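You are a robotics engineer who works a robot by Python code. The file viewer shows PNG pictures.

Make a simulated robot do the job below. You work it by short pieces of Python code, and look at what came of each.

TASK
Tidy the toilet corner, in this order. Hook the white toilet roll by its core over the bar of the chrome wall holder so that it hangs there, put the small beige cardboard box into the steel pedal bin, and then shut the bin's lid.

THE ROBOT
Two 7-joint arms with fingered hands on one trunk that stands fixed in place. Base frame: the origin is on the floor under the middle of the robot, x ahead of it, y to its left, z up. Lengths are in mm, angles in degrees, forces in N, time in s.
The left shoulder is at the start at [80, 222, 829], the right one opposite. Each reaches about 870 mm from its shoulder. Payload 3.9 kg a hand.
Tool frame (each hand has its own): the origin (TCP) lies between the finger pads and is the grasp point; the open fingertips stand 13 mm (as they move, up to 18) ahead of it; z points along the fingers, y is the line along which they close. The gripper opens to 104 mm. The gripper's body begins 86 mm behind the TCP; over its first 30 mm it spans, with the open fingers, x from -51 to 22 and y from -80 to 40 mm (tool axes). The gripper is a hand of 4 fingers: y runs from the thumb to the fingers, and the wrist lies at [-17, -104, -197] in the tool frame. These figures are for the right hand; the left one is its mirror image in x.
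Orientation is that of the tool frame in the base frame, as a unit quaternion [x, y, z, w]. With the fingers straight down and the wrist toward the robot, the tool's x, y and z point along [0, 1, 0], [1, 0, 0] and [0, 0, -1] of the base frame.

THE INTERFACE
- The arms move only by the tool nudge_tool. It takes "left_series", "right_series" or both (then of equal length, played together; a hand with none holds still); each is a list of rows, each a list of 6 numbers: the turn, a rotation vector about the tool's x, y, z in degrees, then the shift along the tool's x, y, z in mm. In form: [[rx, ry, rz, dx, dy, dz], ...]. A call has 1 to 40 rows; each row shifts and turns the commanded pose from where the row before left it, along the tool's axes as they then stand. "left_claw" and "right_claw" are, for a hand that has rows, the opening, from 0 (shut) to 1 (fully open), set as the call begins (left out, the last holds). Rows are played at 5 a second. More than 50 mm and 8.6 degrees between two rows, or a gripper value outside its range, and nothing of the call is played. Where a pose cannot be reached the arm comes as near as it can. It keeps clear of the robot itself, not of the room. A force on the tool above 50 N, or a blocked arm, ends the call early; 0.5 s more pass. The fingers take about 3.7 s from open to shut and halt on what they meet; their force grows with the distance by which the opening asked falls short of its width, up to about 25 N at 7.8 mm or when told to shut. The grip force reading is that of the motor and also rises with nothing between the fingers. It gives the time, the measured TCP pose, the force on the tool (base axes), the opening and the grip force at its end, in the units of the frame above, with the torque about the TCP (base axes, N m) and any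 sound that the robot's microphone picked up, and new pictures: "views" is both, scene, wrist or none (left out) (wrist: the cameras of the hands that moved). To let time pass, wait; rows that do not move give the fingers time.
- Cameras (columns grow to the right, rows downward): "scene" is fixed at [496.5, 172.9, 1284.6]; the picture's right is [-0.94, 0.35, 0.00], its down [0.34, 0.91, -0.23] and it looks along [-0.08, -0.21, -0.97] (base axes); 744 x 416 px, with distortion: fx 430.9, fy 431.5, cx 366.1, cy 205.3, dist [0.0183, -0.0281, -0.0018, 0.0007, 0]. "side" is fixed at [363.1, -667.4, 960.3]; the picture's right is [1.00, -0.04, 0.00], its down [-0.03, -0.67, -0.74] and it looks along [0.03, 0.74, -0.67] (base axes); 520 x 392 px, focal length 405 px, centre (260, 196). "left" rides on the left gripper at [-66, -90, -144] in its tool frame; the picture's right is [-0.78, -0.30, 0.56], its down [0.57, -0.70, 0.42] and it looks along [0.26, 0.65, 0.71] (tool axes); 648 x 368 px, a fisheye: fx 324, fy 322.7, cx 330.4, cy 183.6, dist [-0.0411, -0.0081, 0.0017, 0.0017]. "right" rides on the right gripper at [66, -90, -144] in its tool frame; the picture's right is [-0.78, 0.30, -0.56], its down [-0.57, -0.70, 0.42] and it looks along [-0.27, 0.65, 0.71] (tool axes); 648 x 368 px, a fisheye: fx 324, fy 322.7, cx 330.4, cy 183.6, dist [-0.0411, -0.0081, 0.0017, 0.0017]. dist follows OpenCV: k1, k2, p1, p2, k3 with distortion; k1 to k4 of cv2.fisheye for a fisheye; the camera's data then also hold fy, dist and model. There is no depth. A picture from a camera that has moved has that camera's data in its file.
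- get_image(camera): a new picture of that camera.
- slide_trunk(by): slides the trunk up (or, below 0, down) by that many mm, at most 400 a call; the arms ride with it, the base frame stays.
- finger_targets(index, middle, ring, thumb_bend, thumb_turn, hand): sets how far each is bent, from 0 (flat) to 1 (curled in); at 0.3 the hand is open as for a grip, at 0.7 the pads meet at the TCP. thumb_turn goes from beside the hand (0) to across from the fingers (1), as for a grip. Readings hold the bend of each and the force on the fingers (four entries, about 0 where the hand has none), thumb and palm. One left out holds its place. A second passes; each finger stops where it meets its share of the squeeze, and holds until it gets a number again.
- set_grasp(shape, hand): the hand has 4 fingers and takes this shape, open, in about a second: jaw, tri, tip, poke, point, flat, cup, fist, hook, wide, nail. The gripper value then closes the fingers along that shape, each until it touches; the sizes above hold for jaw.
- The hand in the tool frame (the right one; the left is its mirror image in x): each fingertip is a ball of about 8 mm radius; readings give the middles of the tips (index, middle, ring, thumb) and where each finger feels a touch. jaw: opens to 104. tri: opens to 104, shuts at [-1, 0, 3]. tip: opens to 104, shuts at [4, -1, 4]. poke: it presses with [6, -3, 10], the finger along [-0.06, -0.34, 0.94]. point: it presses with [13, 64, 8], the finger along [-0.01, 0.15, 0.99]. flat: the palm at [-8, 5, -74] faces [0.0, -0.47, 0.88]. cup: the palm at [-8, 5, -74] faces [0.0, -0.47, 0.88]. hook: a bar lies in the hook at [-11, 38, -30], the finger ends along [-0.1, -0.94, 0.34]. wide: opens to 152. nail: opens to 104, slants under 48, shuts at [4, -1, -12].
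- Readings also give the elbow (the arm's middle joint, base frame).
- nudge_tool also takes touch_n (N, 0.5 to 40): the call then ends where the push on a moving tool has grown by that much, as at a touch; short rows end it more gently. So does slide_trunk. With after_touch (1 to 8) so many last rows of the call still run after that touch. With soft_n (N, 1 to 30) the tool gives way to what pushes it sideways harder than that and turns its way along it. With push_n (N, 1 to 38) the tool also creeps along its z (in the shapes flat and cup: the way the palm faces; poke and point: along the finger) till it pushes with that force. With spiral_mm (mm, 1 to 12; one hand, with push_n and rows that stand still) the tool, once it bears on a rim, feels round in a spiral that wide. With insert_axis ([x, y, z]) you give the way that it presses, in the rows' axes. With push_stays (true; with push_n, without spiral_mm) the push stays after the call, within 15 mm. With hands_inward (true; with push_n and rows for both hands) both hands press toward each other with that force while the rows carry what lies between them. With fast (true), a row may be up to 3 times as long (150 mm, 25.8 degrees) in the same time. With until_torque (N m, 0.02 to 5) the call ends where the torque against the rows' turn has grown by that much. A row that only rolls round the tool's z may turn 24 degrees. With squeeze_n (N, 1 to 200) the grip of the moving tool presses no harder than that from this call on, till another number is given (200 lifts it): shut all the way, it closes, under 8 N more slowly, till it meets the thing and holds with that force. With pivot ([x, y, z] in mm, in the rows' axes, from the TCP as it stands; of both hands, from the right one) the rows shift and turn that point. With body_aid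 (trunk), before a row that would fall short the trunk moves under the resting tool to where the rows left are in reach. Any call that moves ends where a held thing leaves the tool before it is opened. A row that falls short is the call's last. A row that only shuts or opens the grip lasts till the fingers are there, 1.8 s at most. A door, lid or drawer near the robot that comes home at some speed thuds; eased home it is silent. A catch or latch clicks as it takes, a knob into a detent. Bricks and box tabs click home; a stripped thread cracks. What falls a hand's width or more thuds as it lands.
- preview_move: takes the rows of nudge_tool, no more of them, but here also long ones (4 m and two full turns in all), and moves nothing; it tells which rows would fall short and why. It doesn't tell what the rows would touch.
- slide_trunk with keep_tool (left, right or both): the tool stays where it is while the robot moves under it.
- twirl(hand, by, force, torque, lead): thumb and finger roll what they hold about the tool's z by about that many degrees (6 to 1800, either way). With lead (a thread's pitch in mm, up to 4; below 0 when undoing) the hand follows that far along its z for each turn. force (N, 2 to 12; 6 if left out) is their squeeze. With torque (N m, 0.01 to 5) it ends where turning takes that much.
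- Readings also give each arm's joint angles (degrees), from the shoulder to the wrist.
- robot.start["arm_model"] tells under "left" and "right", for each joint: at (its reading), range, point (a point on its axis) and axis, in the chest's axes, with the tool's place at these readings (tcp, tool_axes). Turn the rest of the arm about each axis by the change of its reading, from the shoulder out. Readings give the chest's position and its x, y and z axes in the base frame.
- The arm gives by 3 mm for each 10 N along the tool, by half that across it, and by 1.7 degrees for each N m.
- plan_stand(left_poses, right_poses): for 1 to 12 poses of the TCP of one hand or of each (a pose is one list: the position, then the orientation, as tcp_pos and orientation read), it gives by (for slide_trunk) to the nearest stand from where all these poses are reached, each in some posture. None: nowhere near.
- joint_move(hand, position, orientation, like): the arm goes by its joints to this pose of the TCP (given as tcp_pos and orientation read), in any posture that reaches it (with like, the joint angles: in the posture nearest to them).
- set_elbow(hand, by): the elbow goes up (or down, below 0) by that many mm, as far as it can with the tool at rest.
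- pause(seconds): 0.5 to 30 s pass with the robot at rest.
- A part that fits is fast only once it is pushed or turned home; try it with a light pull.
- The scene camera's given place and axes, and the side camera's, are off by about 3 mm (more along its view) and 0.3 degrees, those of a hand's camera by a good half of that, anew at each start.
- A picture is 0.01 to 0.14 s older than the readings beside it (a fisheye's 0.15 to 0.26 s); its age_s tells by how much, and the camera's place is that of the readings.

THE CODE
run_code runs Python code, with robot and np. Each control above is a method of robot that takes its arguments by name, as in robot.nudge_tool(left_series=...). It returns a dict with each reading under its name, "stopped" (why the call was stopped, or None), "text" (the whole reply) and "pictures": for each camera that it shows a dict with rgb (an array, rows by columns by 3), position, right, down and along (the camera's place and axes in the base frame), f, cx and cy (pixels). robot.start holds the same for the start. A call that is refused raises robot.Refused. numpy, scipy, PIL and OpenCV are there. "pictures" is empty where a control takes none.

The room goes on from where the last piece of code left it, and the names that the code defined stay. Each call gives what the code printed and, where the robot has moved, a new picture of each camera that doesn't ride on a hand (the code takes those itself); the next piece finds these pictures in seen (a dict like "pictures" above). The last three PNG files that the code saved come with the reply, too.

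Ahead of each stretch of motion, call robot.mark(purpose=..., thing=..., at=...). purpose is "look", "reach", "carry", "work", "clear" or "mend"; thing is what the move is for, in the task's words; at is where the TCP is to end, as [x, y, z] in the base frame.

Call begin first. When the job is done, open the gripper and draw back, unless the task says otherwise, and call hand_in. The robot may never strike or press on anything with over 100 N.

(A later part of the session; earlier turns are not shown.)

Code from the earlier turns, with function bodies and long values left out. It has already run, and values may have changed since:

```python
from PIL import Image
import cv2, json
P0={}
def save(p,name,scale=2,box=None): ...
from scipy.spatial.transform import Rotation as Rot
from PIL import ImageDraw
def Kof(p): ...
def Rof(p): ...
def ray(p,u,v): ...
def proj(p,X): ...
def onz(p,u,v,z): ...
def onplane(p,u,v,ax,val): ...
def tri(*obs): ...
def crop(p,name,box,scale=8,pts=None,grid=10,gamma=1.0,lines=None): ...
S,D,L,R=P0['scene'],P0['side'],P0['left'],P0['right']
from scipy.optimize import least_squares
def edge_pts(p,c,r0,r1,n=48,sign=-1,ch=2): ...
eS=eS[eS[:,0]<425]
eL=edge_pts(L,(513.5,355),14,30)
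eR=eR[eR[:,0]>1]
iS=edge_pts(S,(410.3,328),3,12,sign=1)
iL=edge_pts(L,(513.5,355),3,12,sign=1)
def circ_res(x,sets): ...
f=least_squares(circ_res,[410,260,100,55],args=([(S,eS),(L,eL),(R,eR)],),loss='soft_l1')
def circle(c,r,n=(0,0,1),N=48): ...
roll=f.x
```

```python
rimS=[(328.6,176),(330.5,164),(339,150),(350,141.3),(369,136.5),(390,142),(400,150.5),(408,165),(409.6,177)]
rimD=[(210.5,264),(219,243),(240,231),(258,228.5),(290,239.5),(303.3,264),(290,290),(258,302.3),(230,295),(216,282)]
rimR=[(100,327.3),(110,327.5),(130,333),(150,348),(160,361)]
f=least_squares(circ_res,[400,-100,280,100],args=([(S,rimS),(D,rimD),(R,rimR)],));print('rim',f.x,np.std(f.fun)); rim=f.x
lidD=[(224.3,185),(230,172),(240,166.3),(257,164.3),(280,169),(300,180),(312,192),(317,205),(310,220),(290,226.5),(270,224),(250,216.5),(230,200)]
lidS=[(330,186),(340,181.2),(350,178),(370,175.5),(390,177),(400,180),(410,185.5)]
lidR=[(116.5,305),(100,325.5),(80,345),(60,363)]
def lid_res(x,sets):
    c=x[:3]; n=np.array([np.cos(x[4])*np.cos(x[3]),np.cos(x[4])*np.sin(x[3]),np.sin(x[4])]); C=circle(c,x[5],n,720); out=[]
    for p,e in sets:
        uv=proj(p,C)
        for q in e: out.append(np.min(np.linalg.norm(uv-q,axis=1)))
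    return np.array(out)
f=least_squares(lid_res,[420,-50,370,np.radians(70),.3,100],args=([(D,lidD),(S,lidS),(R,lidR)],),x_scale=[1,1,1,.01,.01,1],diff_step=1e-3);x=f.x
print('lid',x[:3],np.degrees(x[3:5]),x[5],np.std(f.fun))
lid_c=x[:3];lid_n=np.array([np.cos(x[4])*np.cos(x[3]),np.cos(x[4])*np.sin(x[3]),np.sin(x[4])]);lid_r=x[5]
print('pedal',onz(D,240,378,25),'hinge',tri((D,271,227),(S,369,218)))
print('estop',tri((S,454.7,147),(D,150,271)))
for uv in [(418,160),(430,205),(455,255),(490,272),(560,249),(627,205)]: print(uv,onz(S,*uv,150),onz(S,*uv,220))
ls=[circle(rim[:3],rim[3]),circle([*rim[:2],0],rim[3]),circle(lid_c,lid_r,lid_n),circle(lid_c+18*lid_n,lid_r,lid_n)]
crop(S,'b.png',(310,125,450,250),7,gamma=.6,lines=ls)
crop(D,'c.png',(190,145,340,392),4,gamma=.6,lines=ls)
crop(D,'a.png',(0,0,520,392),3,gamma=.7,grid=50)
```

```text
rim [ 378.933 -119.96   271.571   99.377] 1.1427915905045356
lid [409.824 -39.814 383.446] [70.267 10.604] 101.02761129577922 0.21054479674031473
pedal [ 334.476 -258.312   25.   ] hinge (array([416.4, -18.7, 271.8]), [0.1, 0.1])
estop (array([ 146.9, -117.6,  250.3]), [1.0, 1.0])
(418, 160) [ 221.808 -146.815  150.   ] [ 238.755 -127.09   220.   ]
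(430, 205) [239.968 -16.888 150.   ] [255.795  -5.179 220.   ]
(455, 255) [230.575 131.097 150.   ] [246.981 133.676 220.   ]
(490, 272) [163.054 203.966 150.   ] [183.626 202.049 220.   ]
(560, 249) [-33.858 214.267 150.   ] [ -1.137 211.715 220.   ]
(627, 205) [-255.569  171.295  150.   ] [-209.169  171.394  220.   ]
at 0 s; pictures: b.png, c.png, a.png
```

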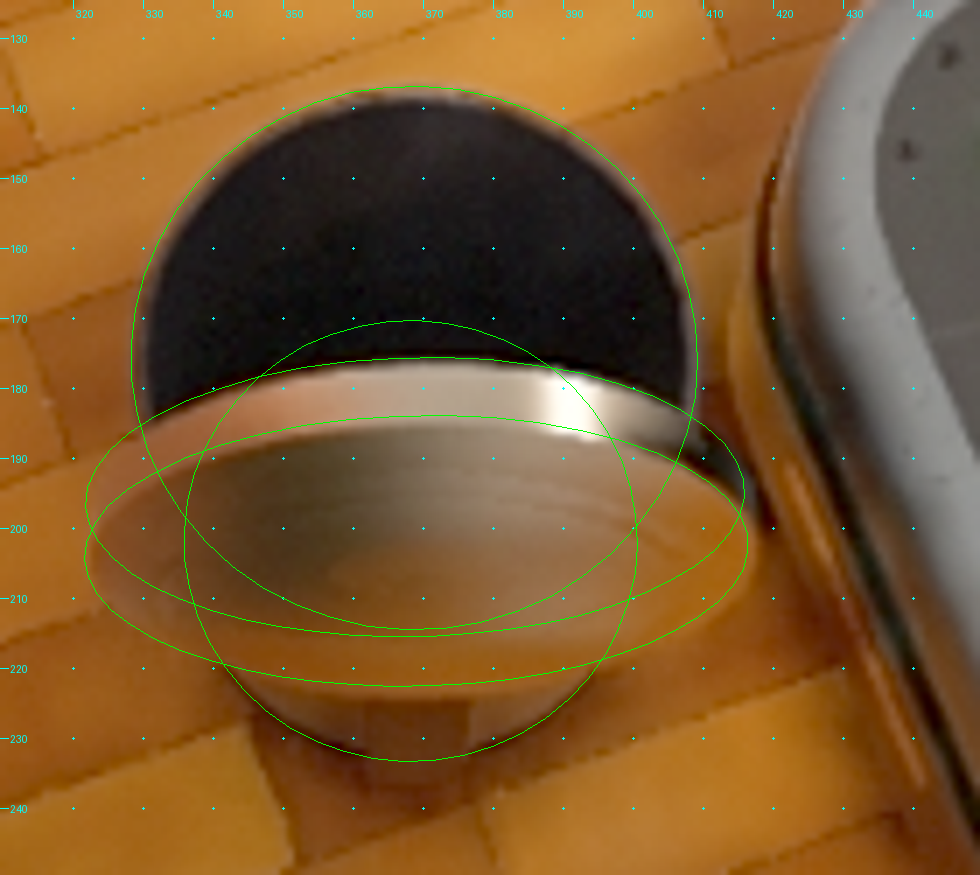

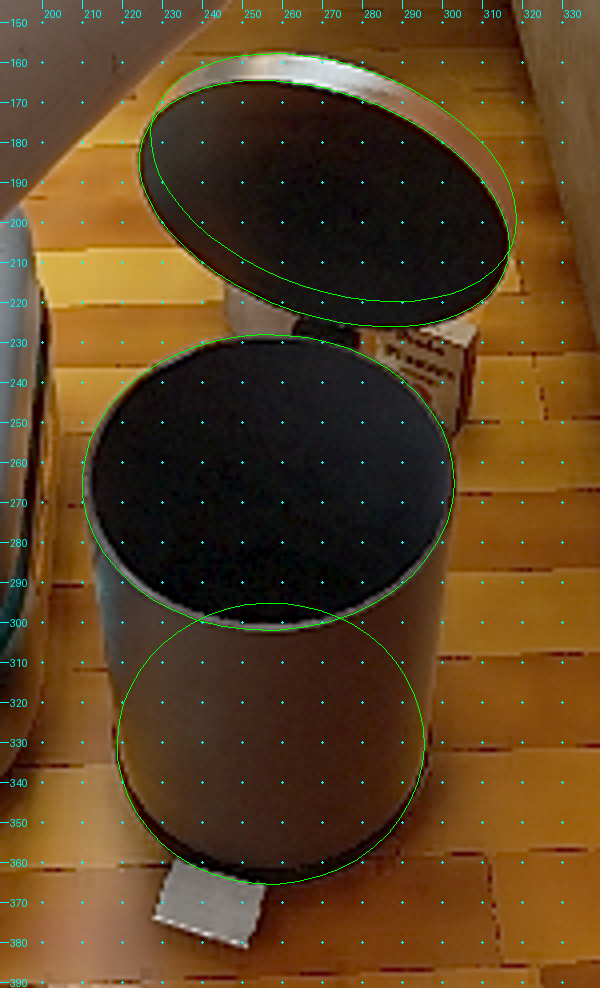

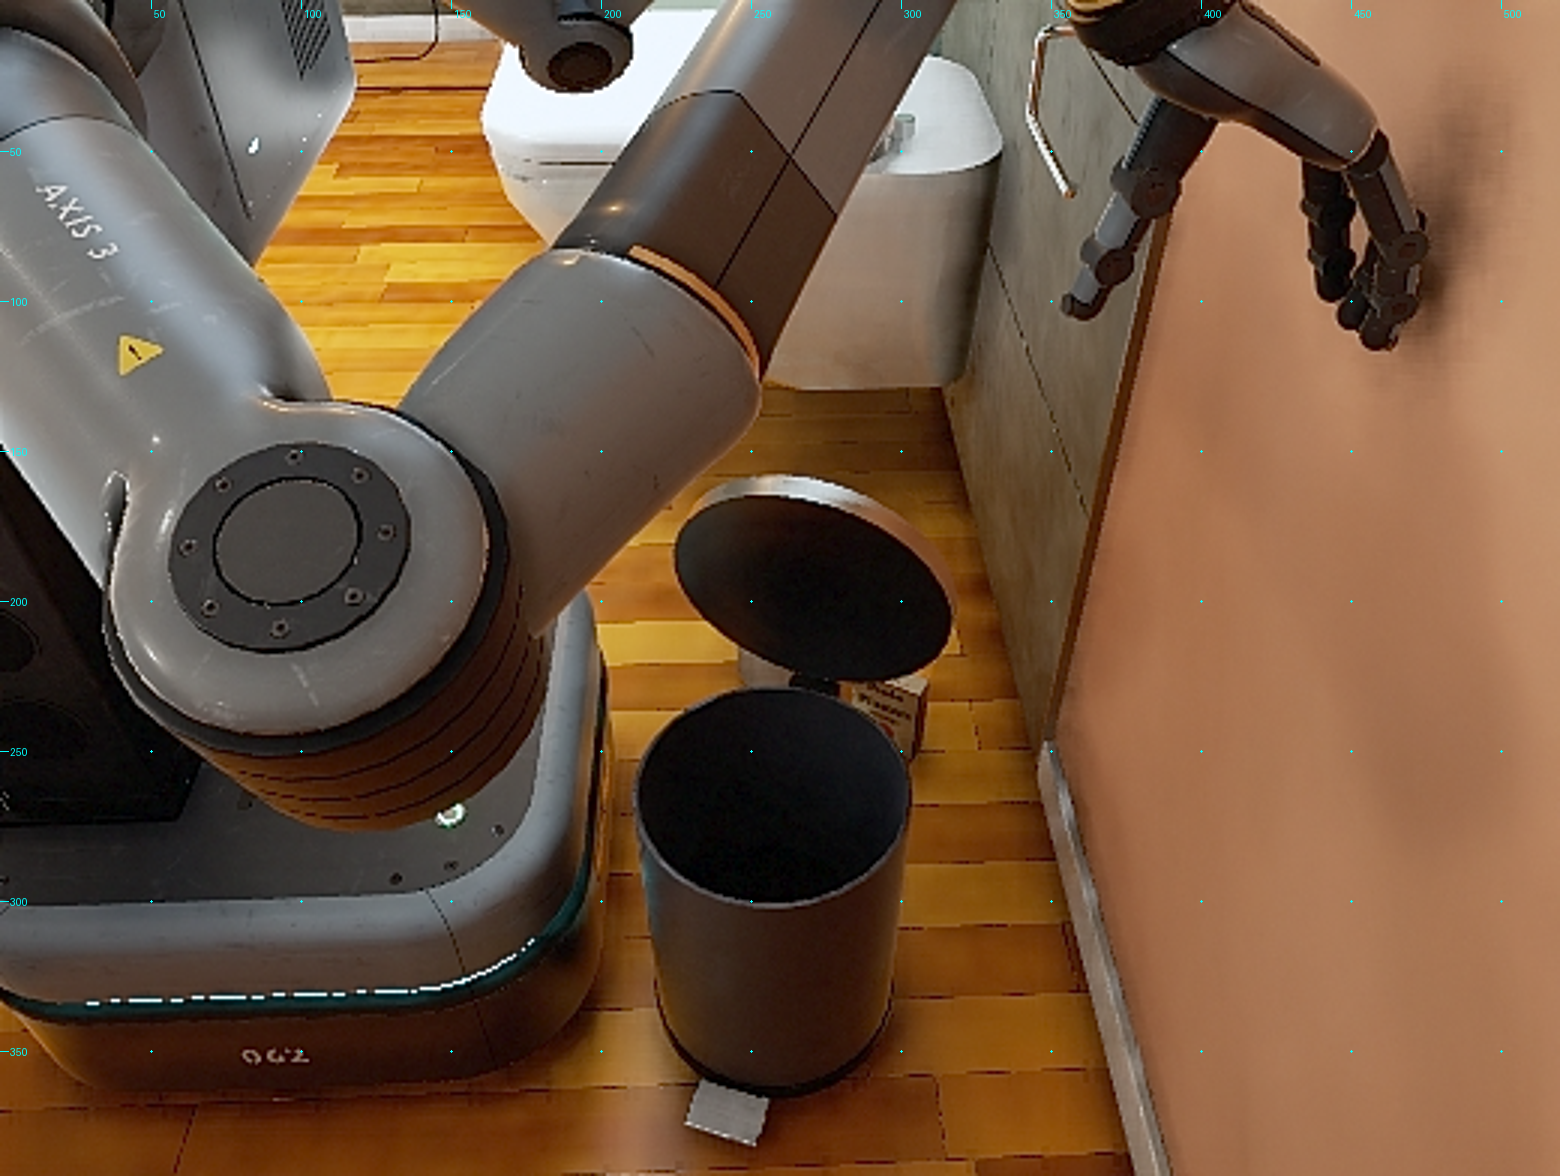

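```python
print('toilet',onplane(D,333.5,47,0,645),onplane(D,322,125,0,645),onplane(L,275,321,0,645),onplane(L,205,352,0,645))
for z in (380,400,420): print(z,onz(D,305,57.5,z),onz(L,312,362,z),onz(D,163,42,z),onz(D,190,50,z))
print('tile edge',tri((S,165,305.5),(L,486.5,82)), onplane(S,165,305.5,0,650),onplane(L,486.5,82,0,650))
AM=robot.start['arm_model']
def fk(hand,q,chest=np.array([1.4,.5,828.])):
    m=AM[hand]; Rm=np.eye(3); t=np.zeros(3); pts=[];axs=[]
    for i in range(7):
        a=np.array(m['axis'][i]);a=a/np.linalg.norm(a);p=np.array(m['point'][i])
        pts.append(Rm@p+t+chest);axs.append(Rm@a)
        th=np.radians(q[i]-m['at'][i]);K=np.array([[0,-a[2],a[1]],[a[2],0,-a[0]],[-a[1],a[0],0]])
        Ri=np.eye(3)+np.sin(th)*K+(1-np.cos(th))*K@K
        t=t+Rm@(p-Ri@p);Rm=Rm@Ri
    return Rm@np.array(m['tcp'])+t+chest,Rm@np.array(m['tool_axes']).T,np.array(pts),np.array(axs)
print(fk('left',AM['left']['at']))
r=robot.preview_move(left_series=[[0,0,0,50,-100,0],[0,0,0,0,0,200]])
print(r)
```

```text
toilet [645.    568.815 455.202] [645.    599.038 152.627] [645.    575.976 437.531] [645.    788.859 447.491]
380 [573.77  667.853 380.   ] [560.535 564.938 380.   ] [ 70.465 824.907 380.   ] [175.556 748.043 380.   ]
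400 [566.509 621.833 400.   ] [555.763 550.689 400.   ] [ 80.55  773.474 400.   ] [182.02 699.26 400.  ]
420 [559.248 575.814 420.   ] [550.99  536.441 420.   ] [ 90.636 722.042 420.   ] [188.484 650.477 420.   ]
tile edge (array([880.4,  11.6, 361.8]), [12.4, 12.4]) [650.    113.617 922.232] [650.    114.271 624.471]
(array([536.6, 284.9, 722.8]), array([[ 0.,  1.,  0.],
       [ 1.,  0.,  0.],
       [ 0.,  0., -1.]]), array([[ 71.3, 154. , 828.1],
       [ 80.9, 222.8, 830.4],
       [119.3, 270.7, 769. ],
       [235.2, 378.9, 639.7],
       [309. , 344.2, 718. ],
       [432.2, 301.7, 919.3],
       [465.3, 301.7, 875.4]]), array([[ 0.   , -0.955, -0.296],
       [ 0.884, -0.138,  0.446],
       [-0.443, -0.551,  0.707],
       [ 0.177, -0.827, -0.534],
       [-0.436,  0.42 , -0.796],
       [-0.362, -0.891, -0.273],
       [-0.602,  0.   ,  0.799]]))
{'stopped': None, 'text': 'every row is in reach\nleft fingertips at the last pose, as now bent (base frame): [[494.0, 322.0, 519.0], [495.0, 345.0, 518.0], [495.0, 369.0, 522.0], [375.0, 334.0, 521.0]]', 'every row is in reach': '', 'left fingertips at the last pose, as now bent (base frame)': [[494.0, 322.0, 519.0], [495.0, 345.0, 518.0], [495.0, 369.0, 522.0], [375.0, 334.0, 521.0]], 'pictures': {}}
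at 0 s; pictures: scene, side
```

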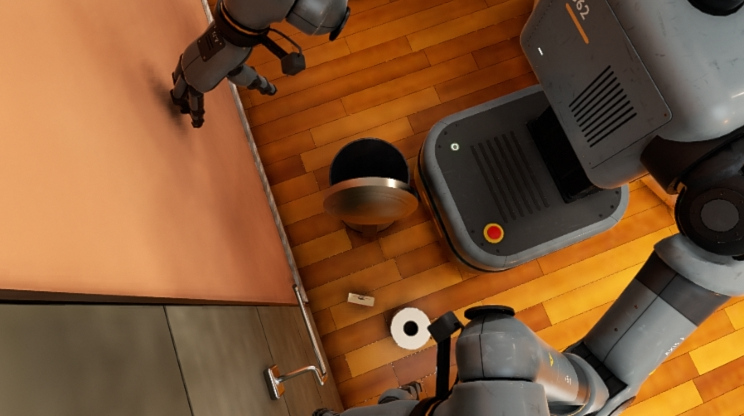

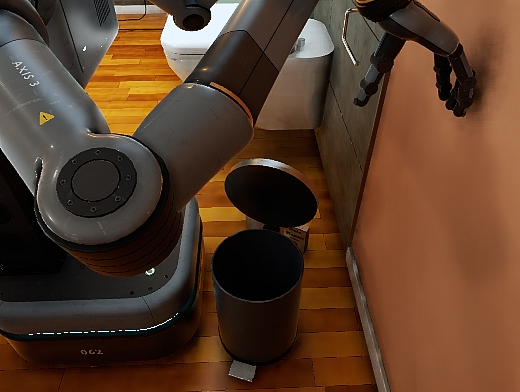

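```python
print('chest light',tri((S,540,51),(D,84.5,49)))
def ik(hand,pos,Rt,q0,cz=828.,it=60,w0=0.0):
    m=AM[hand];lo,hi=np.array(m['range']).T;q=np.array(q0,float);ch=np.array([1.4,.5,cz])
    for k in range(it):
        p,Rm,pts,axs=fk(hand,q,ch)
        e=np.r_[(pos-p)/300,Rot.from_matrix(Rt@Rm.T).as_rotvec()]
        if np.linalg.norm(e)<1e-3: break
        J=np.vstack([np.cross(axs,p-pts).T/300,axs.T])
        dq=J.T@np.linalg.solve(J@J.T+2e-3*np.eye(6),e)
        sat=((q>=hi-2)&(dq>0))|((q<=lo+2)&(dq<0))
        if sat.any():
            J[:,sat]=0;dq=J.T@np.linalg.solve(J@J.T+2e-3*np.eye(6),e)
        s=np.abs(dq).max()
        if s>.4:dq*=.4/s
        q=np.clip(q+np.degrees(dq),lo+2,hi-2)
    return q,np.linalg.norm(e)
def dbox(p,lo,hi):
    d=np.maximum(np.maximum(np.array(lo)-p,p-np.array(hi)),0);return np.linalg.norm(d,axis=-1)
def ddisc(p,c,n,r,h0,h1):
    v=p-c;a=v@n;rad=np.linalg.norm(v-a[:,None]*n,axis=1)
    return np.hypot(np.maximum(rad-r,0),np.maximum(np.maximum(h0-a,a-h1),0))
def armspheres(hand,q,cz):
    p,Rm,pts,axs=fk(hand,q,np.array([1.4,.5,cz]));sg=1 if hand=='left' else -1
    fe=pts[4]+axs[4]*((pts[5]-pts[4])@axs[4])
    sp=[(*(pts[1]+(pts[3]-pts[1])*t),65) for t in (.6,.8,1)]+[(*(pts[4]+(fe-pts[4])*t),52-8*t) for t in np.linspace(0,1,6)]+[(*pts[5],48),(*pts[6],42)]
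    sp+=[(*(p+Rm@np.array([-66*sg,-90,-144])),25),(*(p+Rm@np.array([13*sg,-35,-115])),38),(*(p+Rm@np.array([13*sg,5,-88])),35)]
    return np.array(sp)
def clear(hand,q,cz,lid=True):
    sp=armspheres(hand,q,cz);p=sp[:,:3];r=sp[:,3]
    d={'wall':650-p[:,0]-r,'floor':p[:,2]-r,'toilet':dbox(p,[110,520,130],[650,900,495])-r,'base':dbox(p,[-250,-150,0],[190,150,200])-r-60,
       'chest':dbox(p,[-100,-100,cz-330],[130,100,cz+60])-r-25,'bin':ddisc(p,np.array([379,-120,0.]),np.array([0,0,1.]),100,0,272)-r,
       'holder':dbox(p,[586,100,602],[650,249,696])-r}
    if lid:d['lid']=ddisc(p,lid_c,lid_n,101,0,30)-r
    return {k:round(float(v.min())) for k,v in d.items()}
rng=np.random.default_rng(0)
def sols(hand,pos,Rt,cz,n=14):
    lo,hi=np.array(AM[hand]['range']).T;out=[]
    for i in range(n):
        q0=np.array([rng.uniform(-20,90),rng.uniform(0,90),rng.uniform(-70,70),rng.uniform(50,130),rng.uniform(-120,120),rng.uniform(-100,100),rng.uniform(-120,120)])
        q,e=ik(hand,pos,Rt,q0,cz,35)
        if e<2e-3:
            c=clear(hand,q,cz);k=min(c,key=c.get);out.append((min(np.minimum(q-lo,hi-q).min(),c[k]/2),q.round(),k,c[k]))
    return sorted(out,key=lambda x:-x[0])
def pickR(tau,yaw):
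    # yaw: azimuth of tool y; tau: tilt about tool y (positive: tool x goes down)
    y=np.array([np.cos(np.radians(yaw)),np.sin(np.radians(yaw)),0]);z=np.array([0,0,-1.]);x=np.cross(y,z)
    return np.c_[x,y,z]@Rot.from_euler('y',-tau,degrees=True).as_matrix()
import time;t0=time.time()
for tau in (55,-55):
  for yaw in ((30,10,-10,-30,-60) if tau>0 else (-60,-80,-100,-120)):
    s=sols('left',np.array([406,265,58.]),pickR(tau,yaw),620)
    print(tau,yaw,[x for x in s if x[1][5]<0][:1],[x for x in s if x[1][5]>0][:1])
print(time.time()-t0)
```

```text
chest light (array([132. , -76.7, 722.5]), [0.4, 0.4])
55 30 [(31.5, array([-27.,  29., -10.,  95., 105., -12., -19.]), 'floor', 63)] [(23.5, array([-26.,  12.,  -1.,  74., -55.,  27., 121.]), 'base', 47)]
55 10 [(25.0, array([-16.,   5.,  19.,  86.,  79., -59., -26.]), 'base', 50)] [(28.5, array([-17.,  22.,  -3.,  64., -61.,  45., 125.]), 'toilet', 57)]
55 -10 [(10.5, array([ -7.,  26.,   3.,  72.,  97., -64., -34.]), 'toilet', 21)] [(10.5, array([   3.,    4.,   45.,   50., -118.,   84.,  120.]), 'toilet', 21)]
55 -30 [(3.5, array([  49.,   38., -138.,   30., -131.,  -75.,  -82.]), 'toilet', 7)] [(3.5, array([ 23.,  47., -83.,  41.,  -1.,  65.,  98.]), 'toilet', 7)]
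55 -60 [] []
-55 -60 [(13.0, array([ -13.,   50.,  -46.,   86., -103.,  -25.,   81.]), 'base', 26)] [(np.float64(3.9807158097349316), array([-27.,  35., -18., 100., 160.,   2., 159.]), 'base', 26)]
-55 -80 [(0.5, array([ 58., -21., 135.,  94.,   7., -99., 154.]), 'chest', 1)] [(31.0, array([-27.,  31., -22.,  85., -37.,  22., -19.]), 'floor', 62)]
-55 -100 [(np.float64(10.112549359792425), array([  58.,   -9.,  136.,   81.,  -16., -105.,  142.]), 'chest', 34)] [(31.0, array([-20.,  33., -17.,  74., -55.,  45., -10.]), 'floor', 62)]
-55 -120 [(np.float64(4.0247838933458695), array([  60.,    4.,  143.,   64.,  -45., -102.,  131.]), 'toilet', 36)] [(17.0, array([  -4.,    1.,   40.,   63., -122.,   96.,  -14.]), 'toilet', 34)]
1.927009105682373
at 0 s; pictures: none, as the robot has not moved
```

```python
def hangR(tau,s,psi):
    # a (down at the pick) = s*y ; radial approach direction pitched psi down from +x
    a=np.array([0,s,0.]);h=np.array([np.cos(np.radians(psi)),0,-np.sin(np.radians(psi))]);t=np.radians(tau)
    z=np.cos(t)*a+abs(np.sin(t))*h;x=np.sin(t)*a-np.sign(t)*np.cos(t)*h
    return np.c_[x,np.cross(z,x),z]
for tau,s in ((55,1),(55,-1),(-55,-1)):
  for psi in (0,20,35):
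    for cz in (620,828):
      print('--',tau,s,psi,cz)
      for y in (40,175):
        so=sols('left',np.array([582,y,604.]),hangR(tau,s,psi),cz,20)
        print('   ',y,[(round(x[0]),*x[1:]) for x in so[:2]])
```

```text
-- 55 1 0 620
    40 [(-16, array([ 143.,   -8., -140.,   91., -117.,  112.,  -35.]), 'lid', -31), (-16, array([  52.,   25.,  -62.,  113.,  105.,  106., -122.]), 'lid', -31)]
    175 [(24, array([ 25.,  30., -40., 107., -86., -79.,  82.]), 'holder', 49), (24, array([  13.,   12.,  -25.,  106., -104.,  -60.,   83.]), 'holder', 49)]
-- 55 1 0 828
    40 [(-16, array([ 27.,   9., -61.,  85.,  80.,  99., -96.]), 'lid', -31), (-16, array([ 14.,  -3., -47.,  83.,  62.,  84., -91.]), 'lid', -31)]
    175 [(24, array([   5.,   11.,  -28.,   80., -121.,  -75.,  116.]), 'holder', 49), (24, array([   5.,    9.,  -26.,   80., -123.,  -74.,  117.]), 'holder', 49)]
-- 55 1 20 620
    40 [(17, array([  38.,   12.,  -43.,  120.,  110.,   91., -144.]), 'lid', 34), (8, array([ 149.,    5., -133.,  100., -116.,   98.,  -49.]), 'chest', 17)]
    175 [(21, array([ 21.,  19., -33., 116., -72., -72.,  53.]), 'holder', 42), (21, array([ 21.,  18., -33., 116., -72., -71.,  53.]), 'holder', 42)]
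-- 55 1 20 828
    40 [(3, array([ 113.,  -10., -137.,   80., -128.,  112.,  -41.]), 'chest', 14), (2, array([ 113.,   -9., -137.,   80., -129.,  113.,  -41.]), 'chest', 15)]
    175 [(21, array([   2.,   13.,  -32.,   94., -101.,  -64.,   90.]), 'holder', 42), (21, array([  7.,  21., -39.,  94., -92., -72.,  89.]), 'holder', 42)]
-- 55 1 35 620
    40 [(8, array([ 131.,   30., -109.,  105., -136.,  107.,  -77.]), 'chest', 70), (6, array([  56.,   20.,  -59.,  105.,  -42., -109.,   52.]), 'lid', 13)]
    175 [(16, array([ 28.,  20., -34., 120., -54., -84.,  36.]), 'holder', 31), (16, array([ 29.,  21., -35., 120., -53., -85.,  37.]), 'holder', 31)]
-- 55 1 35 828
    40 [(26, array([  24.,   11.,  -50.,  108.,  110.,   89., -131.]), 'chest', 51), (25, array([  24.,   11.,  -50.,  108.,  111.,   90., -131.]), 'chest', 51)]
    175 [(16, array([ 14.,  29., -48., 103., -67., -80.,  71.]), 'holder', 31), (16, array([ 28.,  41., -63., 105., -54., -93.,  79.]), 'holder', 31)]
-- 55 -1 0 620
    40 [(26, array([  88.,   78.,  -70.,  117., -100.,   45.,   35.]), 'holder', 51), (26, array([  79.,   76.,  -59.,  117., -102.,   50.,   33.]), 'holder', 51)]
    175 [(24, array([ 41.,  93., -28., 116., -81.,  44.,   2.]), 'holder', 49), (24, array([ 45.,  96., -33., 116., -79.,  42.,   1.]), 'holder', 49)]
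-- 55 -1 0 828
    40 [(26, array([  35.,   56.,  -42.,  115., -136.,   47.,   27.]), 'holder', 51), (25, array([  65.,   67.,  -75.,  117., -139.,   36.,   53.]), 'holder', 51)]
    175 [(24, array([  11.,   68.,  -21.,  112., -110.,   37.,   -5.]), 'holder', 49), (24, array([  25.,   80.,  -40.,  113., -106.,   26.,    3.]), 'holder', 49)]
-- 55 -1 20 620
    40 [(14, array([  62.,   58.,  -35.,  125.,   79.,  -80., -135.]), 'holder', 27), (14, array([ 63.,  56., -32., 103., -97.,  81.,  25.]), 'holder', 27)]
    175 [(22, array([ 46.,  73., -18., 103., -84.,  79.,   7.]), 'holder', 45), (22, array([ 52.,  81., -30., 104., -76.,  72.,   5.]), 'holder', 45)]
-- 55 -1 20 828
    40 [(14, array([  57.,   62.,  -60.,  106., -105.,   49.,   26.]), 'holder', 28), (14, array([  73.,   68.,  -87.,  127.,   55.,  -39., -120.]), 'holder', 27)]
    175 [(23, array([  15.,   44.,   -5.,  106., -114.,   78.,   -8.]), 'holder', 46), (23, array([ 76.,  87., -95., 108., -68.,  28.,  -7.]), 'holder', 46)]
-- 55 -1 35 620
    40 [(4, array([ 84.,  64., -58.,  92., -71.,  76.,  23.]), 'holder', 8), (4, array([ 87.,  65., -63.,  93., -69.,  74.,  22.]), 'holder', 8)]
    175 [(14, array([ 74.,  82., -55.,  94., -62.,  79.,   5.]), 'holder', 29), (14, array([ 65.,  77., -41.,  93., -69.,  85.,   8.]), 'holder', 29)]
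-- 55 -1 35 828
    40 [(4, array([ 70.,  62., -73.,  97., -81.,  53.,  19.]), 'holder', 8), (4, array([ 116.,   58., -123.,  118.,  111.,  -22., -142.]), 'holder', 8)]
    175 [(14, array([ 46.,  75., -50.,  98., -77.,  62.,  -0.]), 'holder', 29), (14, array([ 40.,  71., -40.,  97., -83.,  67.,   0.]), 'holder', 29)]
-- -55 -1 0 620
    40 [(17, array([  8.,  16., -23., 124.,  32.,   4., -11.]), 'holder', 34), (17, array([  8.,  15., -23., 124.,  28.,   4.,  -8.]), 'holder', 34)]
    175 [(17, array([  2.,  40., -12., 124.,  36.,  17.,   9.]), 'holder', 34), (17, array([  2.,  37., -11., 122.,  24.,  17.,  18.]), 'holder', 34)]
-- -55 -1 0 828
    40 [(17, array([ 26.,  46., -65., 103.,  68.,  59., -29.]), 'holder', 34), (17, array([ 12.,  35., -48., 100.,  47.,  47., -19.]), 'holder', 34)]
    175 [(17, array([ -2.,  10.,  -6.,  86., -21.,  53.,  39.]), 'holder', 34), (17, array([ -2.,  13.,  -9.,  87., -15.,  51.,  36.]), 'holder', 34)]
-- -55 -1 20 620
    40 [(14, array([ 16.,  34., -28., 120., -44., -17.,  91.]), 'holder', 28), (14, array([ 15.,  32., -27., 121., -39., -16.,  84.]), 'holder', 28)]
    175 [(14, array([  3.,  42.,  -9., 126.,  -1.,  -4.,  58.]), 'holder', 28), (14, array([  4.,  37.,  -2., 116., -64.,  10., 121.]), 'holder', 28)]
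-- -55 -1 20 828
    40 [(14, array([ -4.,  16., -29., 110.,  24.,  11.,   0.]), 'holder', 28), (14, array([ -1.,  24., -30., 115.,  58.,  11., -28.]), 'holder', 28)]
    175 [(14, array([ -1.,  52., -31., 115.,  60.,  28.,  -6.]), 'holder', 28), (14, array([ -2.,  50., -29., 114.,  57.,  27.,  -4.]), 'holder', 28)]
-- -55 -1 35 620
    40 [(10, array([ 16.,  14., -21., 131.,   4., -43.,  36.]), 'holder', 19), (10, array([ 15.,   8., -19., 132.,   6., -45.,  28.]), 'holder', 19)]
    175 [(10, array([  6.,  47.,  -5., 133.,  25., -25.,  48.]), 'holder', 19), (9, array([  7.,  32.,  -0., 135.,  36., -37.,  27.]), 'holder', 19)]
-- -55 -1 35 828
    40 [(10, array([ 13.,  44., -40., 104., -91., -19., 152.]), 'holder', 19), (10, array([ -3.,  15., -25., 106., -45.,   0.,  77.]), 'holder', 19)]
    175 [(10, array([ -7.,  33., -16., 110., -17.,   8.,  65.]), 'holder', 19), (10, array([ -8.,  35., -13., 122.,  55.,  -5.,  -4.]), 'holder', 19)]
at 0 s; pictures: none, as the robot has not moved
```

```python
def overlay(p,name,sps,scale=2):
    im=crop(p,None,(0,0,p['rgb'].shape[1],p['rgb'].shape[0]),scale,grid=0,gamma=.7);d=ImageDraw.Draw(im)
    for s in sps:
        n=s[:3]-p['position']
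        if n@p['along']<60: continue
        d.line([((u+.5)*scale,(v+.5)*scale) for u,v in proj(p,circle(s[:3],s[3],n,24))],fill='lime')
    im.save(name)
sps=np.vstack([armspheres(h,AM[h]['at'],828) for h in ('left','right')])
overlay(S,'a.png',sps,2);overlay(D,'b.png',sps,3)
print(tri((S,521,40),(D,83,87)),tri((S,600,188),(D,118,30)),tri((S,600,188),(D,85,88)),tri((S,670,120),(D,118,30)))
```

```text
(array([ 129.5, -120.3,  685.7]), [2.2, 2.2]) (array([120.5, 135.7, 674.3]), [3.4, 3.4]) (array([ 35.1, 127.3, 554.6]), [5.9, 5.9]) (array([ 91.8,  91.6, 727.5]), [59.5, 59.5])
at 0 s; pictures: a.png, b.png
```

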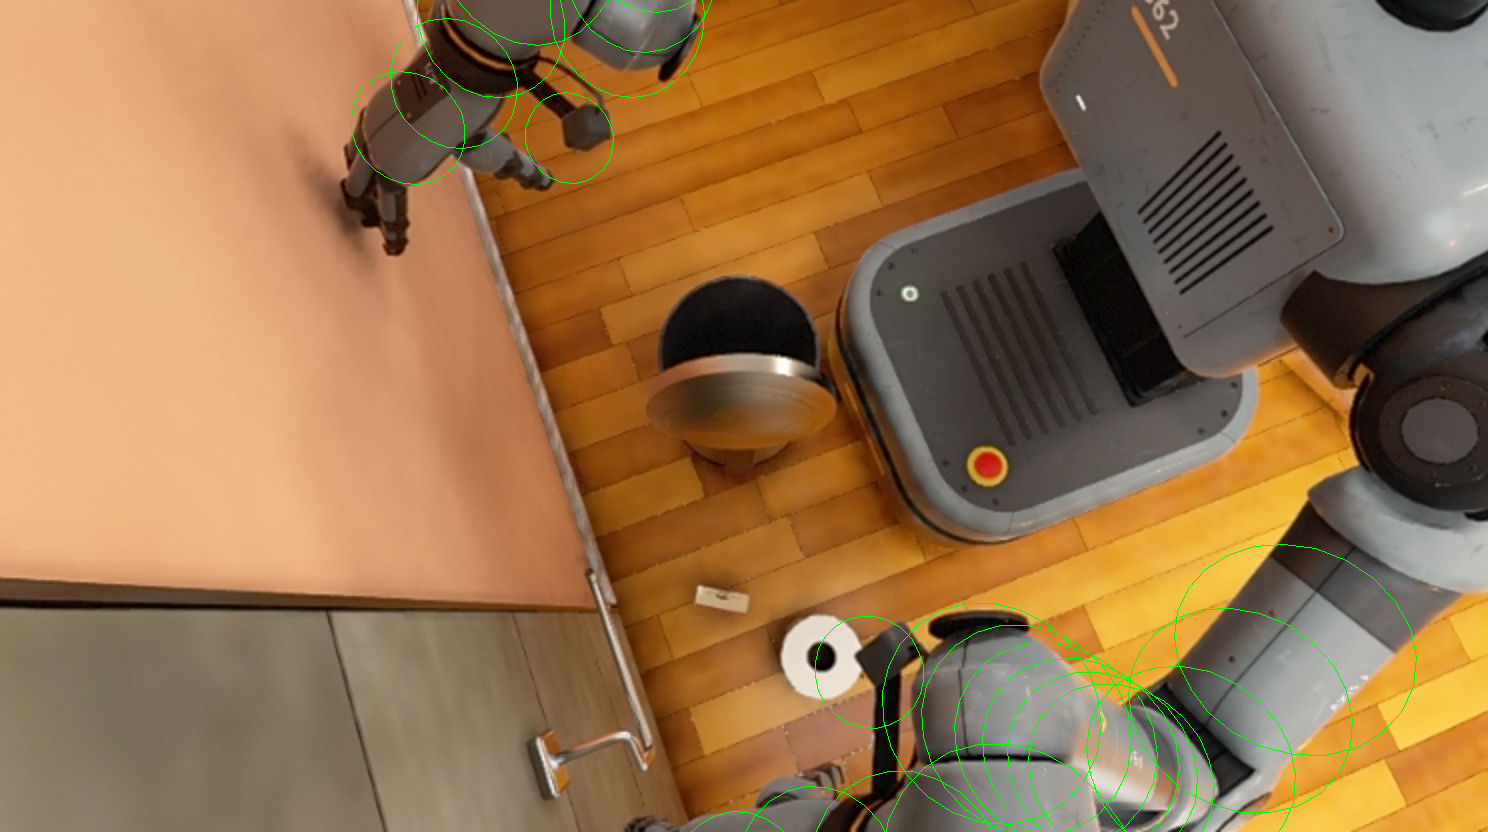

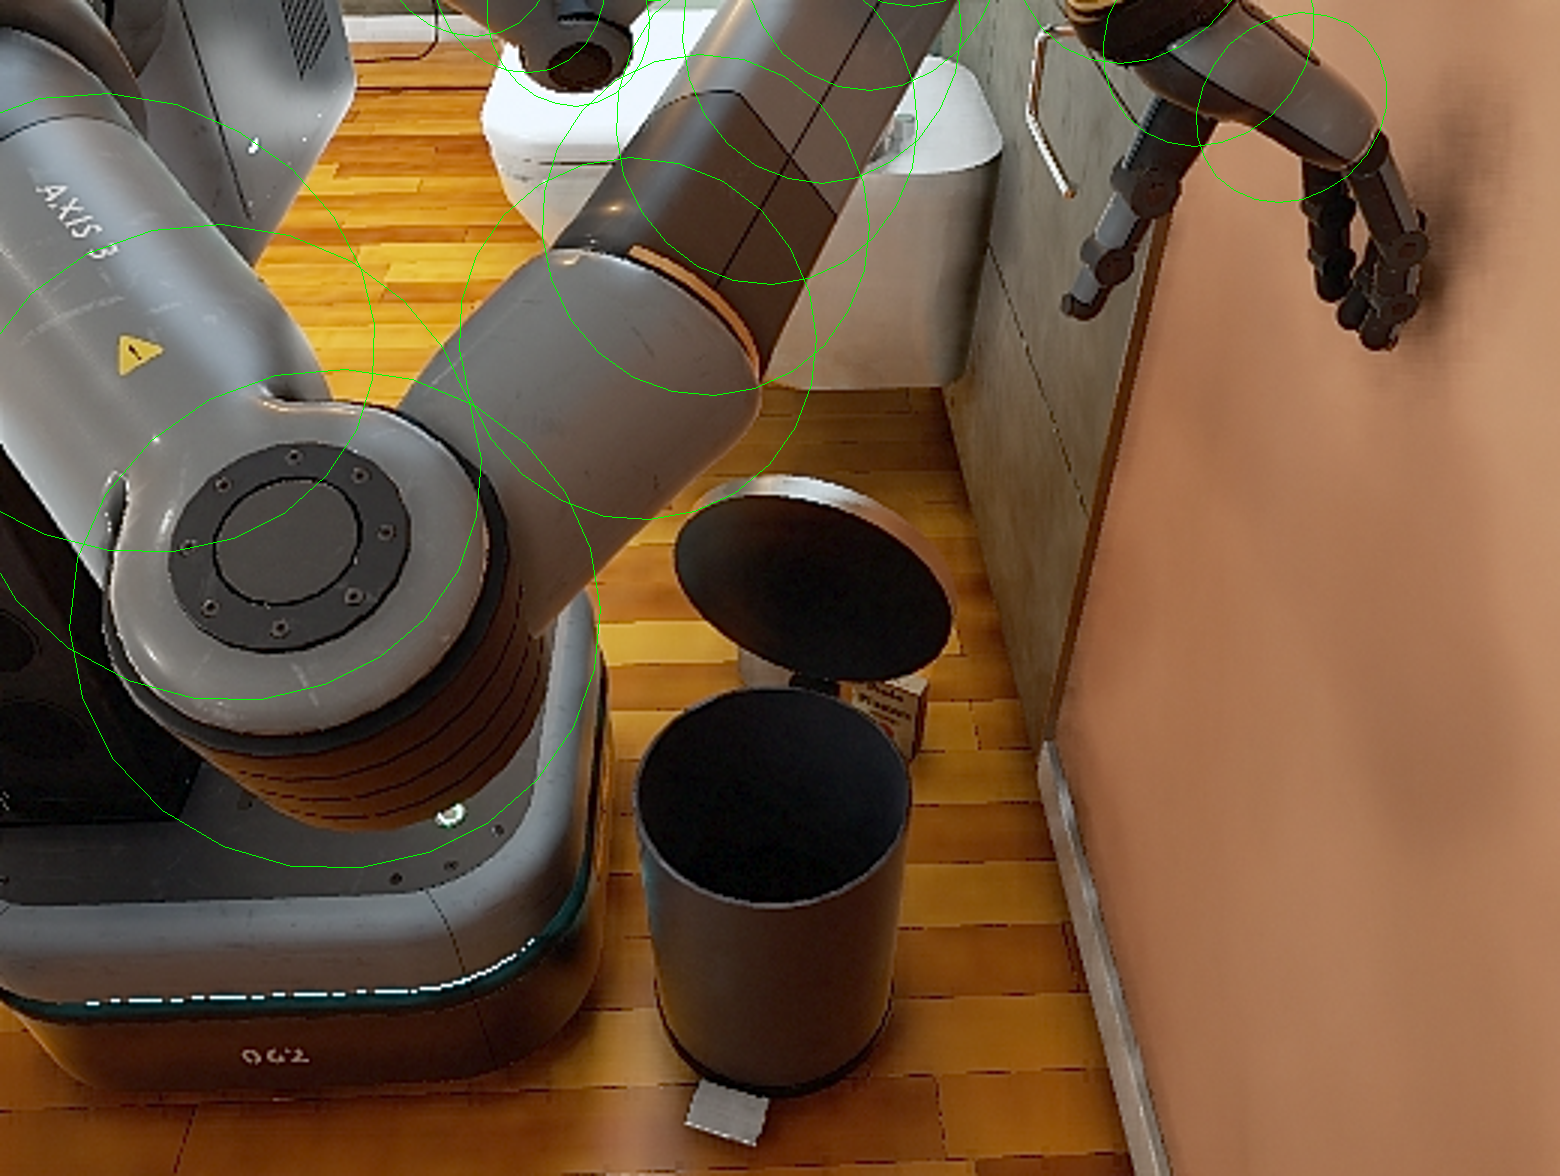

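```python
def armspheres(hand,q,cz):
    p,Rm,pts,axs=fk(hand,q,np.array([1.4,.5,cz]));sg=1 if hand=='left' else -1
    fe=pts[4]+axs[4]*((pts[5]-pts[4])@axs[4])
    sp=[(*(pts[1]+(pts[3]-pts[1])*t),58) for t in (.6,.8,1)]+[(*((pts[3]+pts[4])/2),55)]+[(*(pts[4]+(fe-pts[4])*t),46-4*t) for t in np.linspace(0,1,7)]+[(*pts[5],46),(*pts[6],40)]
    sp+=[(*(p+Rm@np.array([-66*sg,-95,-150])),24),(*(p+Rm@np.array([13*sg,-35,-115])),35),(*(p+Rm@np.array([13*sg,5,-85])),33)]
    return np.array(sp)
def dtube(p,c,r,h):
    rad=np.linalg.norm(p[:,:2]-np.array(c),axis=1);return np.hypot(np.maximum(np.abs(rad-r)-3,0),np.maximum(p[:,2]-h,0))
def clear(hand,q,cz,lid=True):
    sp=armspheres(hand,q,cz);p=sp[:,:3];r=sp[:,3]
    d={'wall':650-p[:,0]-r,'floor':p[:,2]-r,'toilet':dbox(p,[110,520,130],[650,900,495])-r,'base':dbox(p,[-250,-150,0],[185,150,195])-r-60,
       'chest':dbox(p,[-100,-105,cz-130],[110,105,cz+60])-r-25,'bin':dtube(p,[379,-120],97,272)-r,
       'holder':dbox(p,[586,100,602],[650,249,696])-r}
    if lid:d['lid']=ddisc(p,lid_c,lid_n,101,0,24)-r
    return {k:round(float(v.min())) for k,v in d.items()}
def show(so): 
    return [[(round(x[0]),*x[1:]) for x in so if x[1][5]*sg>0][:1] for sg in (-1,1)]
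for hand in ('left','right'):
  for yaw in (58,-32,-122,148):
    for cz in (560,630,700):
        print(hand,yaw,cz,show(sols(hand,np.array([505,148,80.]),pickR(0,yaw),cz,24)))
def binR(yaw,tilt): return pickR(0,yaw)@Rot.from_euler('x',tilt,degrees=True).as_matrix()
print(binR(0,20)@np.array([0,-104,-197]))
for hand in ('left','right'):
  for yaw in (-20,10,40,70,100):
    for cz in (630,760):
        Rb=binR(yaw,15);pos=np.array([375,-130,175.])+Rb[:,1]*np.array([15,15,0])
        print(hand,yaw,cz,show(sols(hand,pos,Rb,cz,24)))
```

```text
left 58 560 [[(10, array([ 18.,  23., -54.,  92.,  -6., -98., 112.]), 'lid', 19)], [(12, array([  64.,   39.,  -92.,   86., -137.,   85.,  -47.]), 'lid', 24)]]
left 58 630 [[(12, array([ 33.,  29., -77.,  83.,  12., -88., 132.]), 'lid', 24)], [(6, array([  44.,   32.,  -73.,   76., -158.,   85.,  -58.]), 'lid', 24)]]
left 58 700 [[(10, array([ 15.,   7., -47.,  57., -21., -74., 115.]), 'lid', 19)], [(12, array([  48.,   22.,  -88.,   56., -151.,   72.,  -52.]), 'lid', 24)]]
left -32 560 [[(34, array([  7.,  40., -41., 106.,  25., -47.,  16.]), 'toilet', 68)], [(9, array([  34.,   59.,  -63.,   94., -129.,   30., -162.]), 'toilet', 18)]]
left -32 630 [[(38, array([ 11.,  40., -51.,  93.,  21., -35.,  22.]), 'toilet', 75)], [(15, array([   5.,   30.,  -24.,   80., -135.,   39.,  157.]), 'wall', 101)]]
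left -32 700 [[(46, array([ 15.,  34., -58.,  76.,  18., -23.,  25.]), 'base', 92)], [(25, array([  44.,   42.,  -89.,   64., -135.,    9., -147.]), 'toilet', 98)]]
left -122 560 [[(15, array([ 28.,  25., -28.,  76.,  71., -94., -95.]), 'wall', 30)], [(14, array([ 35.,  32., -40.,  53., -95.,  85.,  66.]), 'wall', 29)]]
left -122 630 [[(15, array([  38.,   29.,  -50.,   60.,   88.,  -77., -103.]), 'wall', 30)], [(15, array([  35.,   21.,  -30.,   34., -106.,   82.,   54.]), 'wall', 30)]]
left -122 700 [[], []]
left 148 560 [[(3, array([  57.,   25.,  -78.,   67.,   80., -103., -159.]), 'wall', 6)], [(-4, array([  76.,   21., -121.,   43.,  -60.,   86.,   -3.]), 'wall', -7)]]
left 148 630 [[(3, array([ 50., -15.,  30.,  15., -38., -97., 168.]), 'wall', 6)], [(3, array([ 44., -18.,  48.,  41., 119., 101., -35.]), 'wall', 6)]]
left 148 700 [[], []]
right 58 560 [[(-11, array([ 15., -18., -30.,  72.,   7., -58., -24.]), 'chest', -22)], [(-22, array([  27.,    1.,  -34.,   65., -148.,   52.,  154.]), 'bin', -43)]]
right 58 630 [[(-15, array([ 17., -21., -24.,  56.,   7., -46., -30.]), 'chest', -30)], [(-18, array([  41.,    5.,  -59.,   46., -125.,   31.,  158.]), 'lid', -35)]]
right 58 700 [[(-22, array([ 33., -13., -50.,  32.,  32., -25., -17.]), 'lid', -43)], [(-18, array([  50.,   -8., -123.,   20.,   -6.,    8.,  100.]), 'lid', -37)]]
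right -32 560 [[(-2, array([ 43., -12., -75.,  53.,   4., -88., 112.]), 'bin', -5)], [(-11, array([  28.,  -21.,  -33.,   59.,  144.,   84., -100.]), 'chest', -22)]]
right -32 630 [[(-10, array([ 47., -21., -91.,  29.,  17., -72., 119.]), 'lid', -19)], []]
right -32 700 [[], []]
right -122 560 [[], []]
right -122 630 [[], []]
right -122 700 [[], []]
right 148 560 [[], []]
right 148 630 [[], []]
right 148 700 [[], []]
[-30.35   0.   220.69]
left -20 630 [[(10, array([ 16.,  -1., -63.,  91.,  -3., -83.,  49.]), 'bin', 20)], [(-18, array([  -2.,  -16.,  -33.,   95.,  161.,   80., -170.]), 'lid', -37)]]
left -20 760 [[(9, array([ 19.,  -1., -70.,  67.,  -1., -62.,  58.]), 'lid', 18)], [(-19, array([  -1.,  -19.,  -24.,   71.,  158.,   57., -170.]), 'lid', -38)]]
left 10 630 [[(10, array([ 18.,  -1., -66.,  89.,  -6., -93.,  81.]), 'chest', 20)], [(-14, array([  -6.,  -21.,  -34.,   96.,  145.,   84., -142.]), 'chest', -28)]]
left 10 760 [[(3, array([ 31.,   1., -86.,  68.,   9., -72., 100.]), 'lid', 6)], [(-16, array([   7.,  -12.,  -37.,   70.,  157.,   69., -124.]), 'lid', -32)]]
left 40 630 [[(10, array([  25.,   -1.,  -71.,   87.,    3., -105.,  116.]), 'chest', 22)], [(-8, array([ 104.,   -6., -125.,   75.,  -83.,   54.,  -41.]), 'lid', -15)]]
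left 40 760 [[(1, array([ 22.,  -7., -73.,  60.,  -1., -83., 118.]), 'chest', 2)], [(-14, array([   3.,  -21.,  -30.,   67.,  141.,   76., -100.]), 'chest', -28)]]
left 70 630 [[(0, array([  33.,   -1.,  -74.,   85.,   21., -112.,  152.]), 'lid', 1)], [(-12, array([  7., -19., -38.,  86., 147., 109., -77.]), 'chest', -25)]]
left 70 760 [[(-6, array([ 23., -12., -71.,  54.,   5., -90., 144.]), 'chest', -12)], [(-12, array([ 14., -18., -35.,  58., 154.,  89., -64.]), 'chest', -24)]]
left 100 630 [[(-22, array([  53.,    3.,  -84.,   86.,   57., -105., -165.]), 'lid', -43)], [(-21, array([  80.,    0., -103.,   65.,  -91.,   82.,    2.]), 'lid', -42)]]
left 100 760 [[(1, array([  66.,  -12., -116.,   59.,   83.,  -72., -167.]), 'lid', 2)], [(-14, array([ 20., -21., -31.,  49., 161.,  94., -35.]), 'chest', -29)]]
right -20 630 [[(6, array([  1.,  39., -51., 122.,   3., -86.,  78.]), 'lid', 13)], [(6, array([  35.,   59.,  -66.,  117., -147.,   76.,  -90.]), 'lid', 13)]]
right -20 760 [[(6, array([-17.,   2., -28.,  93., -22., -63.,  50.]), 'lid', 13)], [(6, array([  32.,   47.,  -75.,   95., -157.,   62.,  -87.]), 'lid', 13)]]
right 10 630 [[(10, array([ 17.,  56., -65., 125.,  16., -69.,  66.]), 'bin', 19)], [(8, array([  -0.,   39.,  -27.,  117., -156.,   76., -152.]), 'bin', 19)]]
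right 10 760 [[(10, array([ -1.,  32., -52.,  99.,   2., -57.,  47.]), 'bin', 19)], [(2, array([   1.,   34.,  -36.,   95., -162.,   56., -152.]), 'bin', 19)]]
right 40 630 [[(12, array([-15.,   5., -26., 119.,   5., -83., -18.]), 'bin', 24)], [(12, array([  51.,   65.,  -83.,  112., -128.,   44., -149.]), 'bin', 24)]]
right 40 760 [[(12, array([  47.,   50., -109.,  100.,   11.,  -32.,   71.]), 'bin', 24)], [(12, array([  72.,   38., -123.,   90., -147.,   23., -106.]), 'bin', 24)]]
right 70 630 [[(14, array([ -7.,  20., -30., 120.,  27., -86., -35.]), 'bin', 28)], [(14, array([  -2.,   29.,  -19.,  108., -138.,   80.,  134.]), 'bin', 28)]]
right 70 760 [[(14, array([-10.,   5., -24.,  96.,  18., -71., -52.]), 'bin', 28)], [(14, array([  -5.,   17.,  -18.,   86., -145.,   65.,  118.]), 'bin', 28)]]
right 100 630 [[(14, array([ -1.,  24., -32., 119.,  39., -92., -58.]), 'bin', 28)], [(14, array([ 45.,  60., -78., 103., -96.,  49., 125.]), 'bin', 28)]]
right 100 760 [[(14, array([ 15.,  39., -59.,  99.,  51., -58., -51.]), 'bin', 28)], [(14, array([  -0.,   18.,  -20.,   82., -140.,   74.,   91.]), 'bin', 28)]]
at 0 s; pictures: none, as the robot has not moved
```

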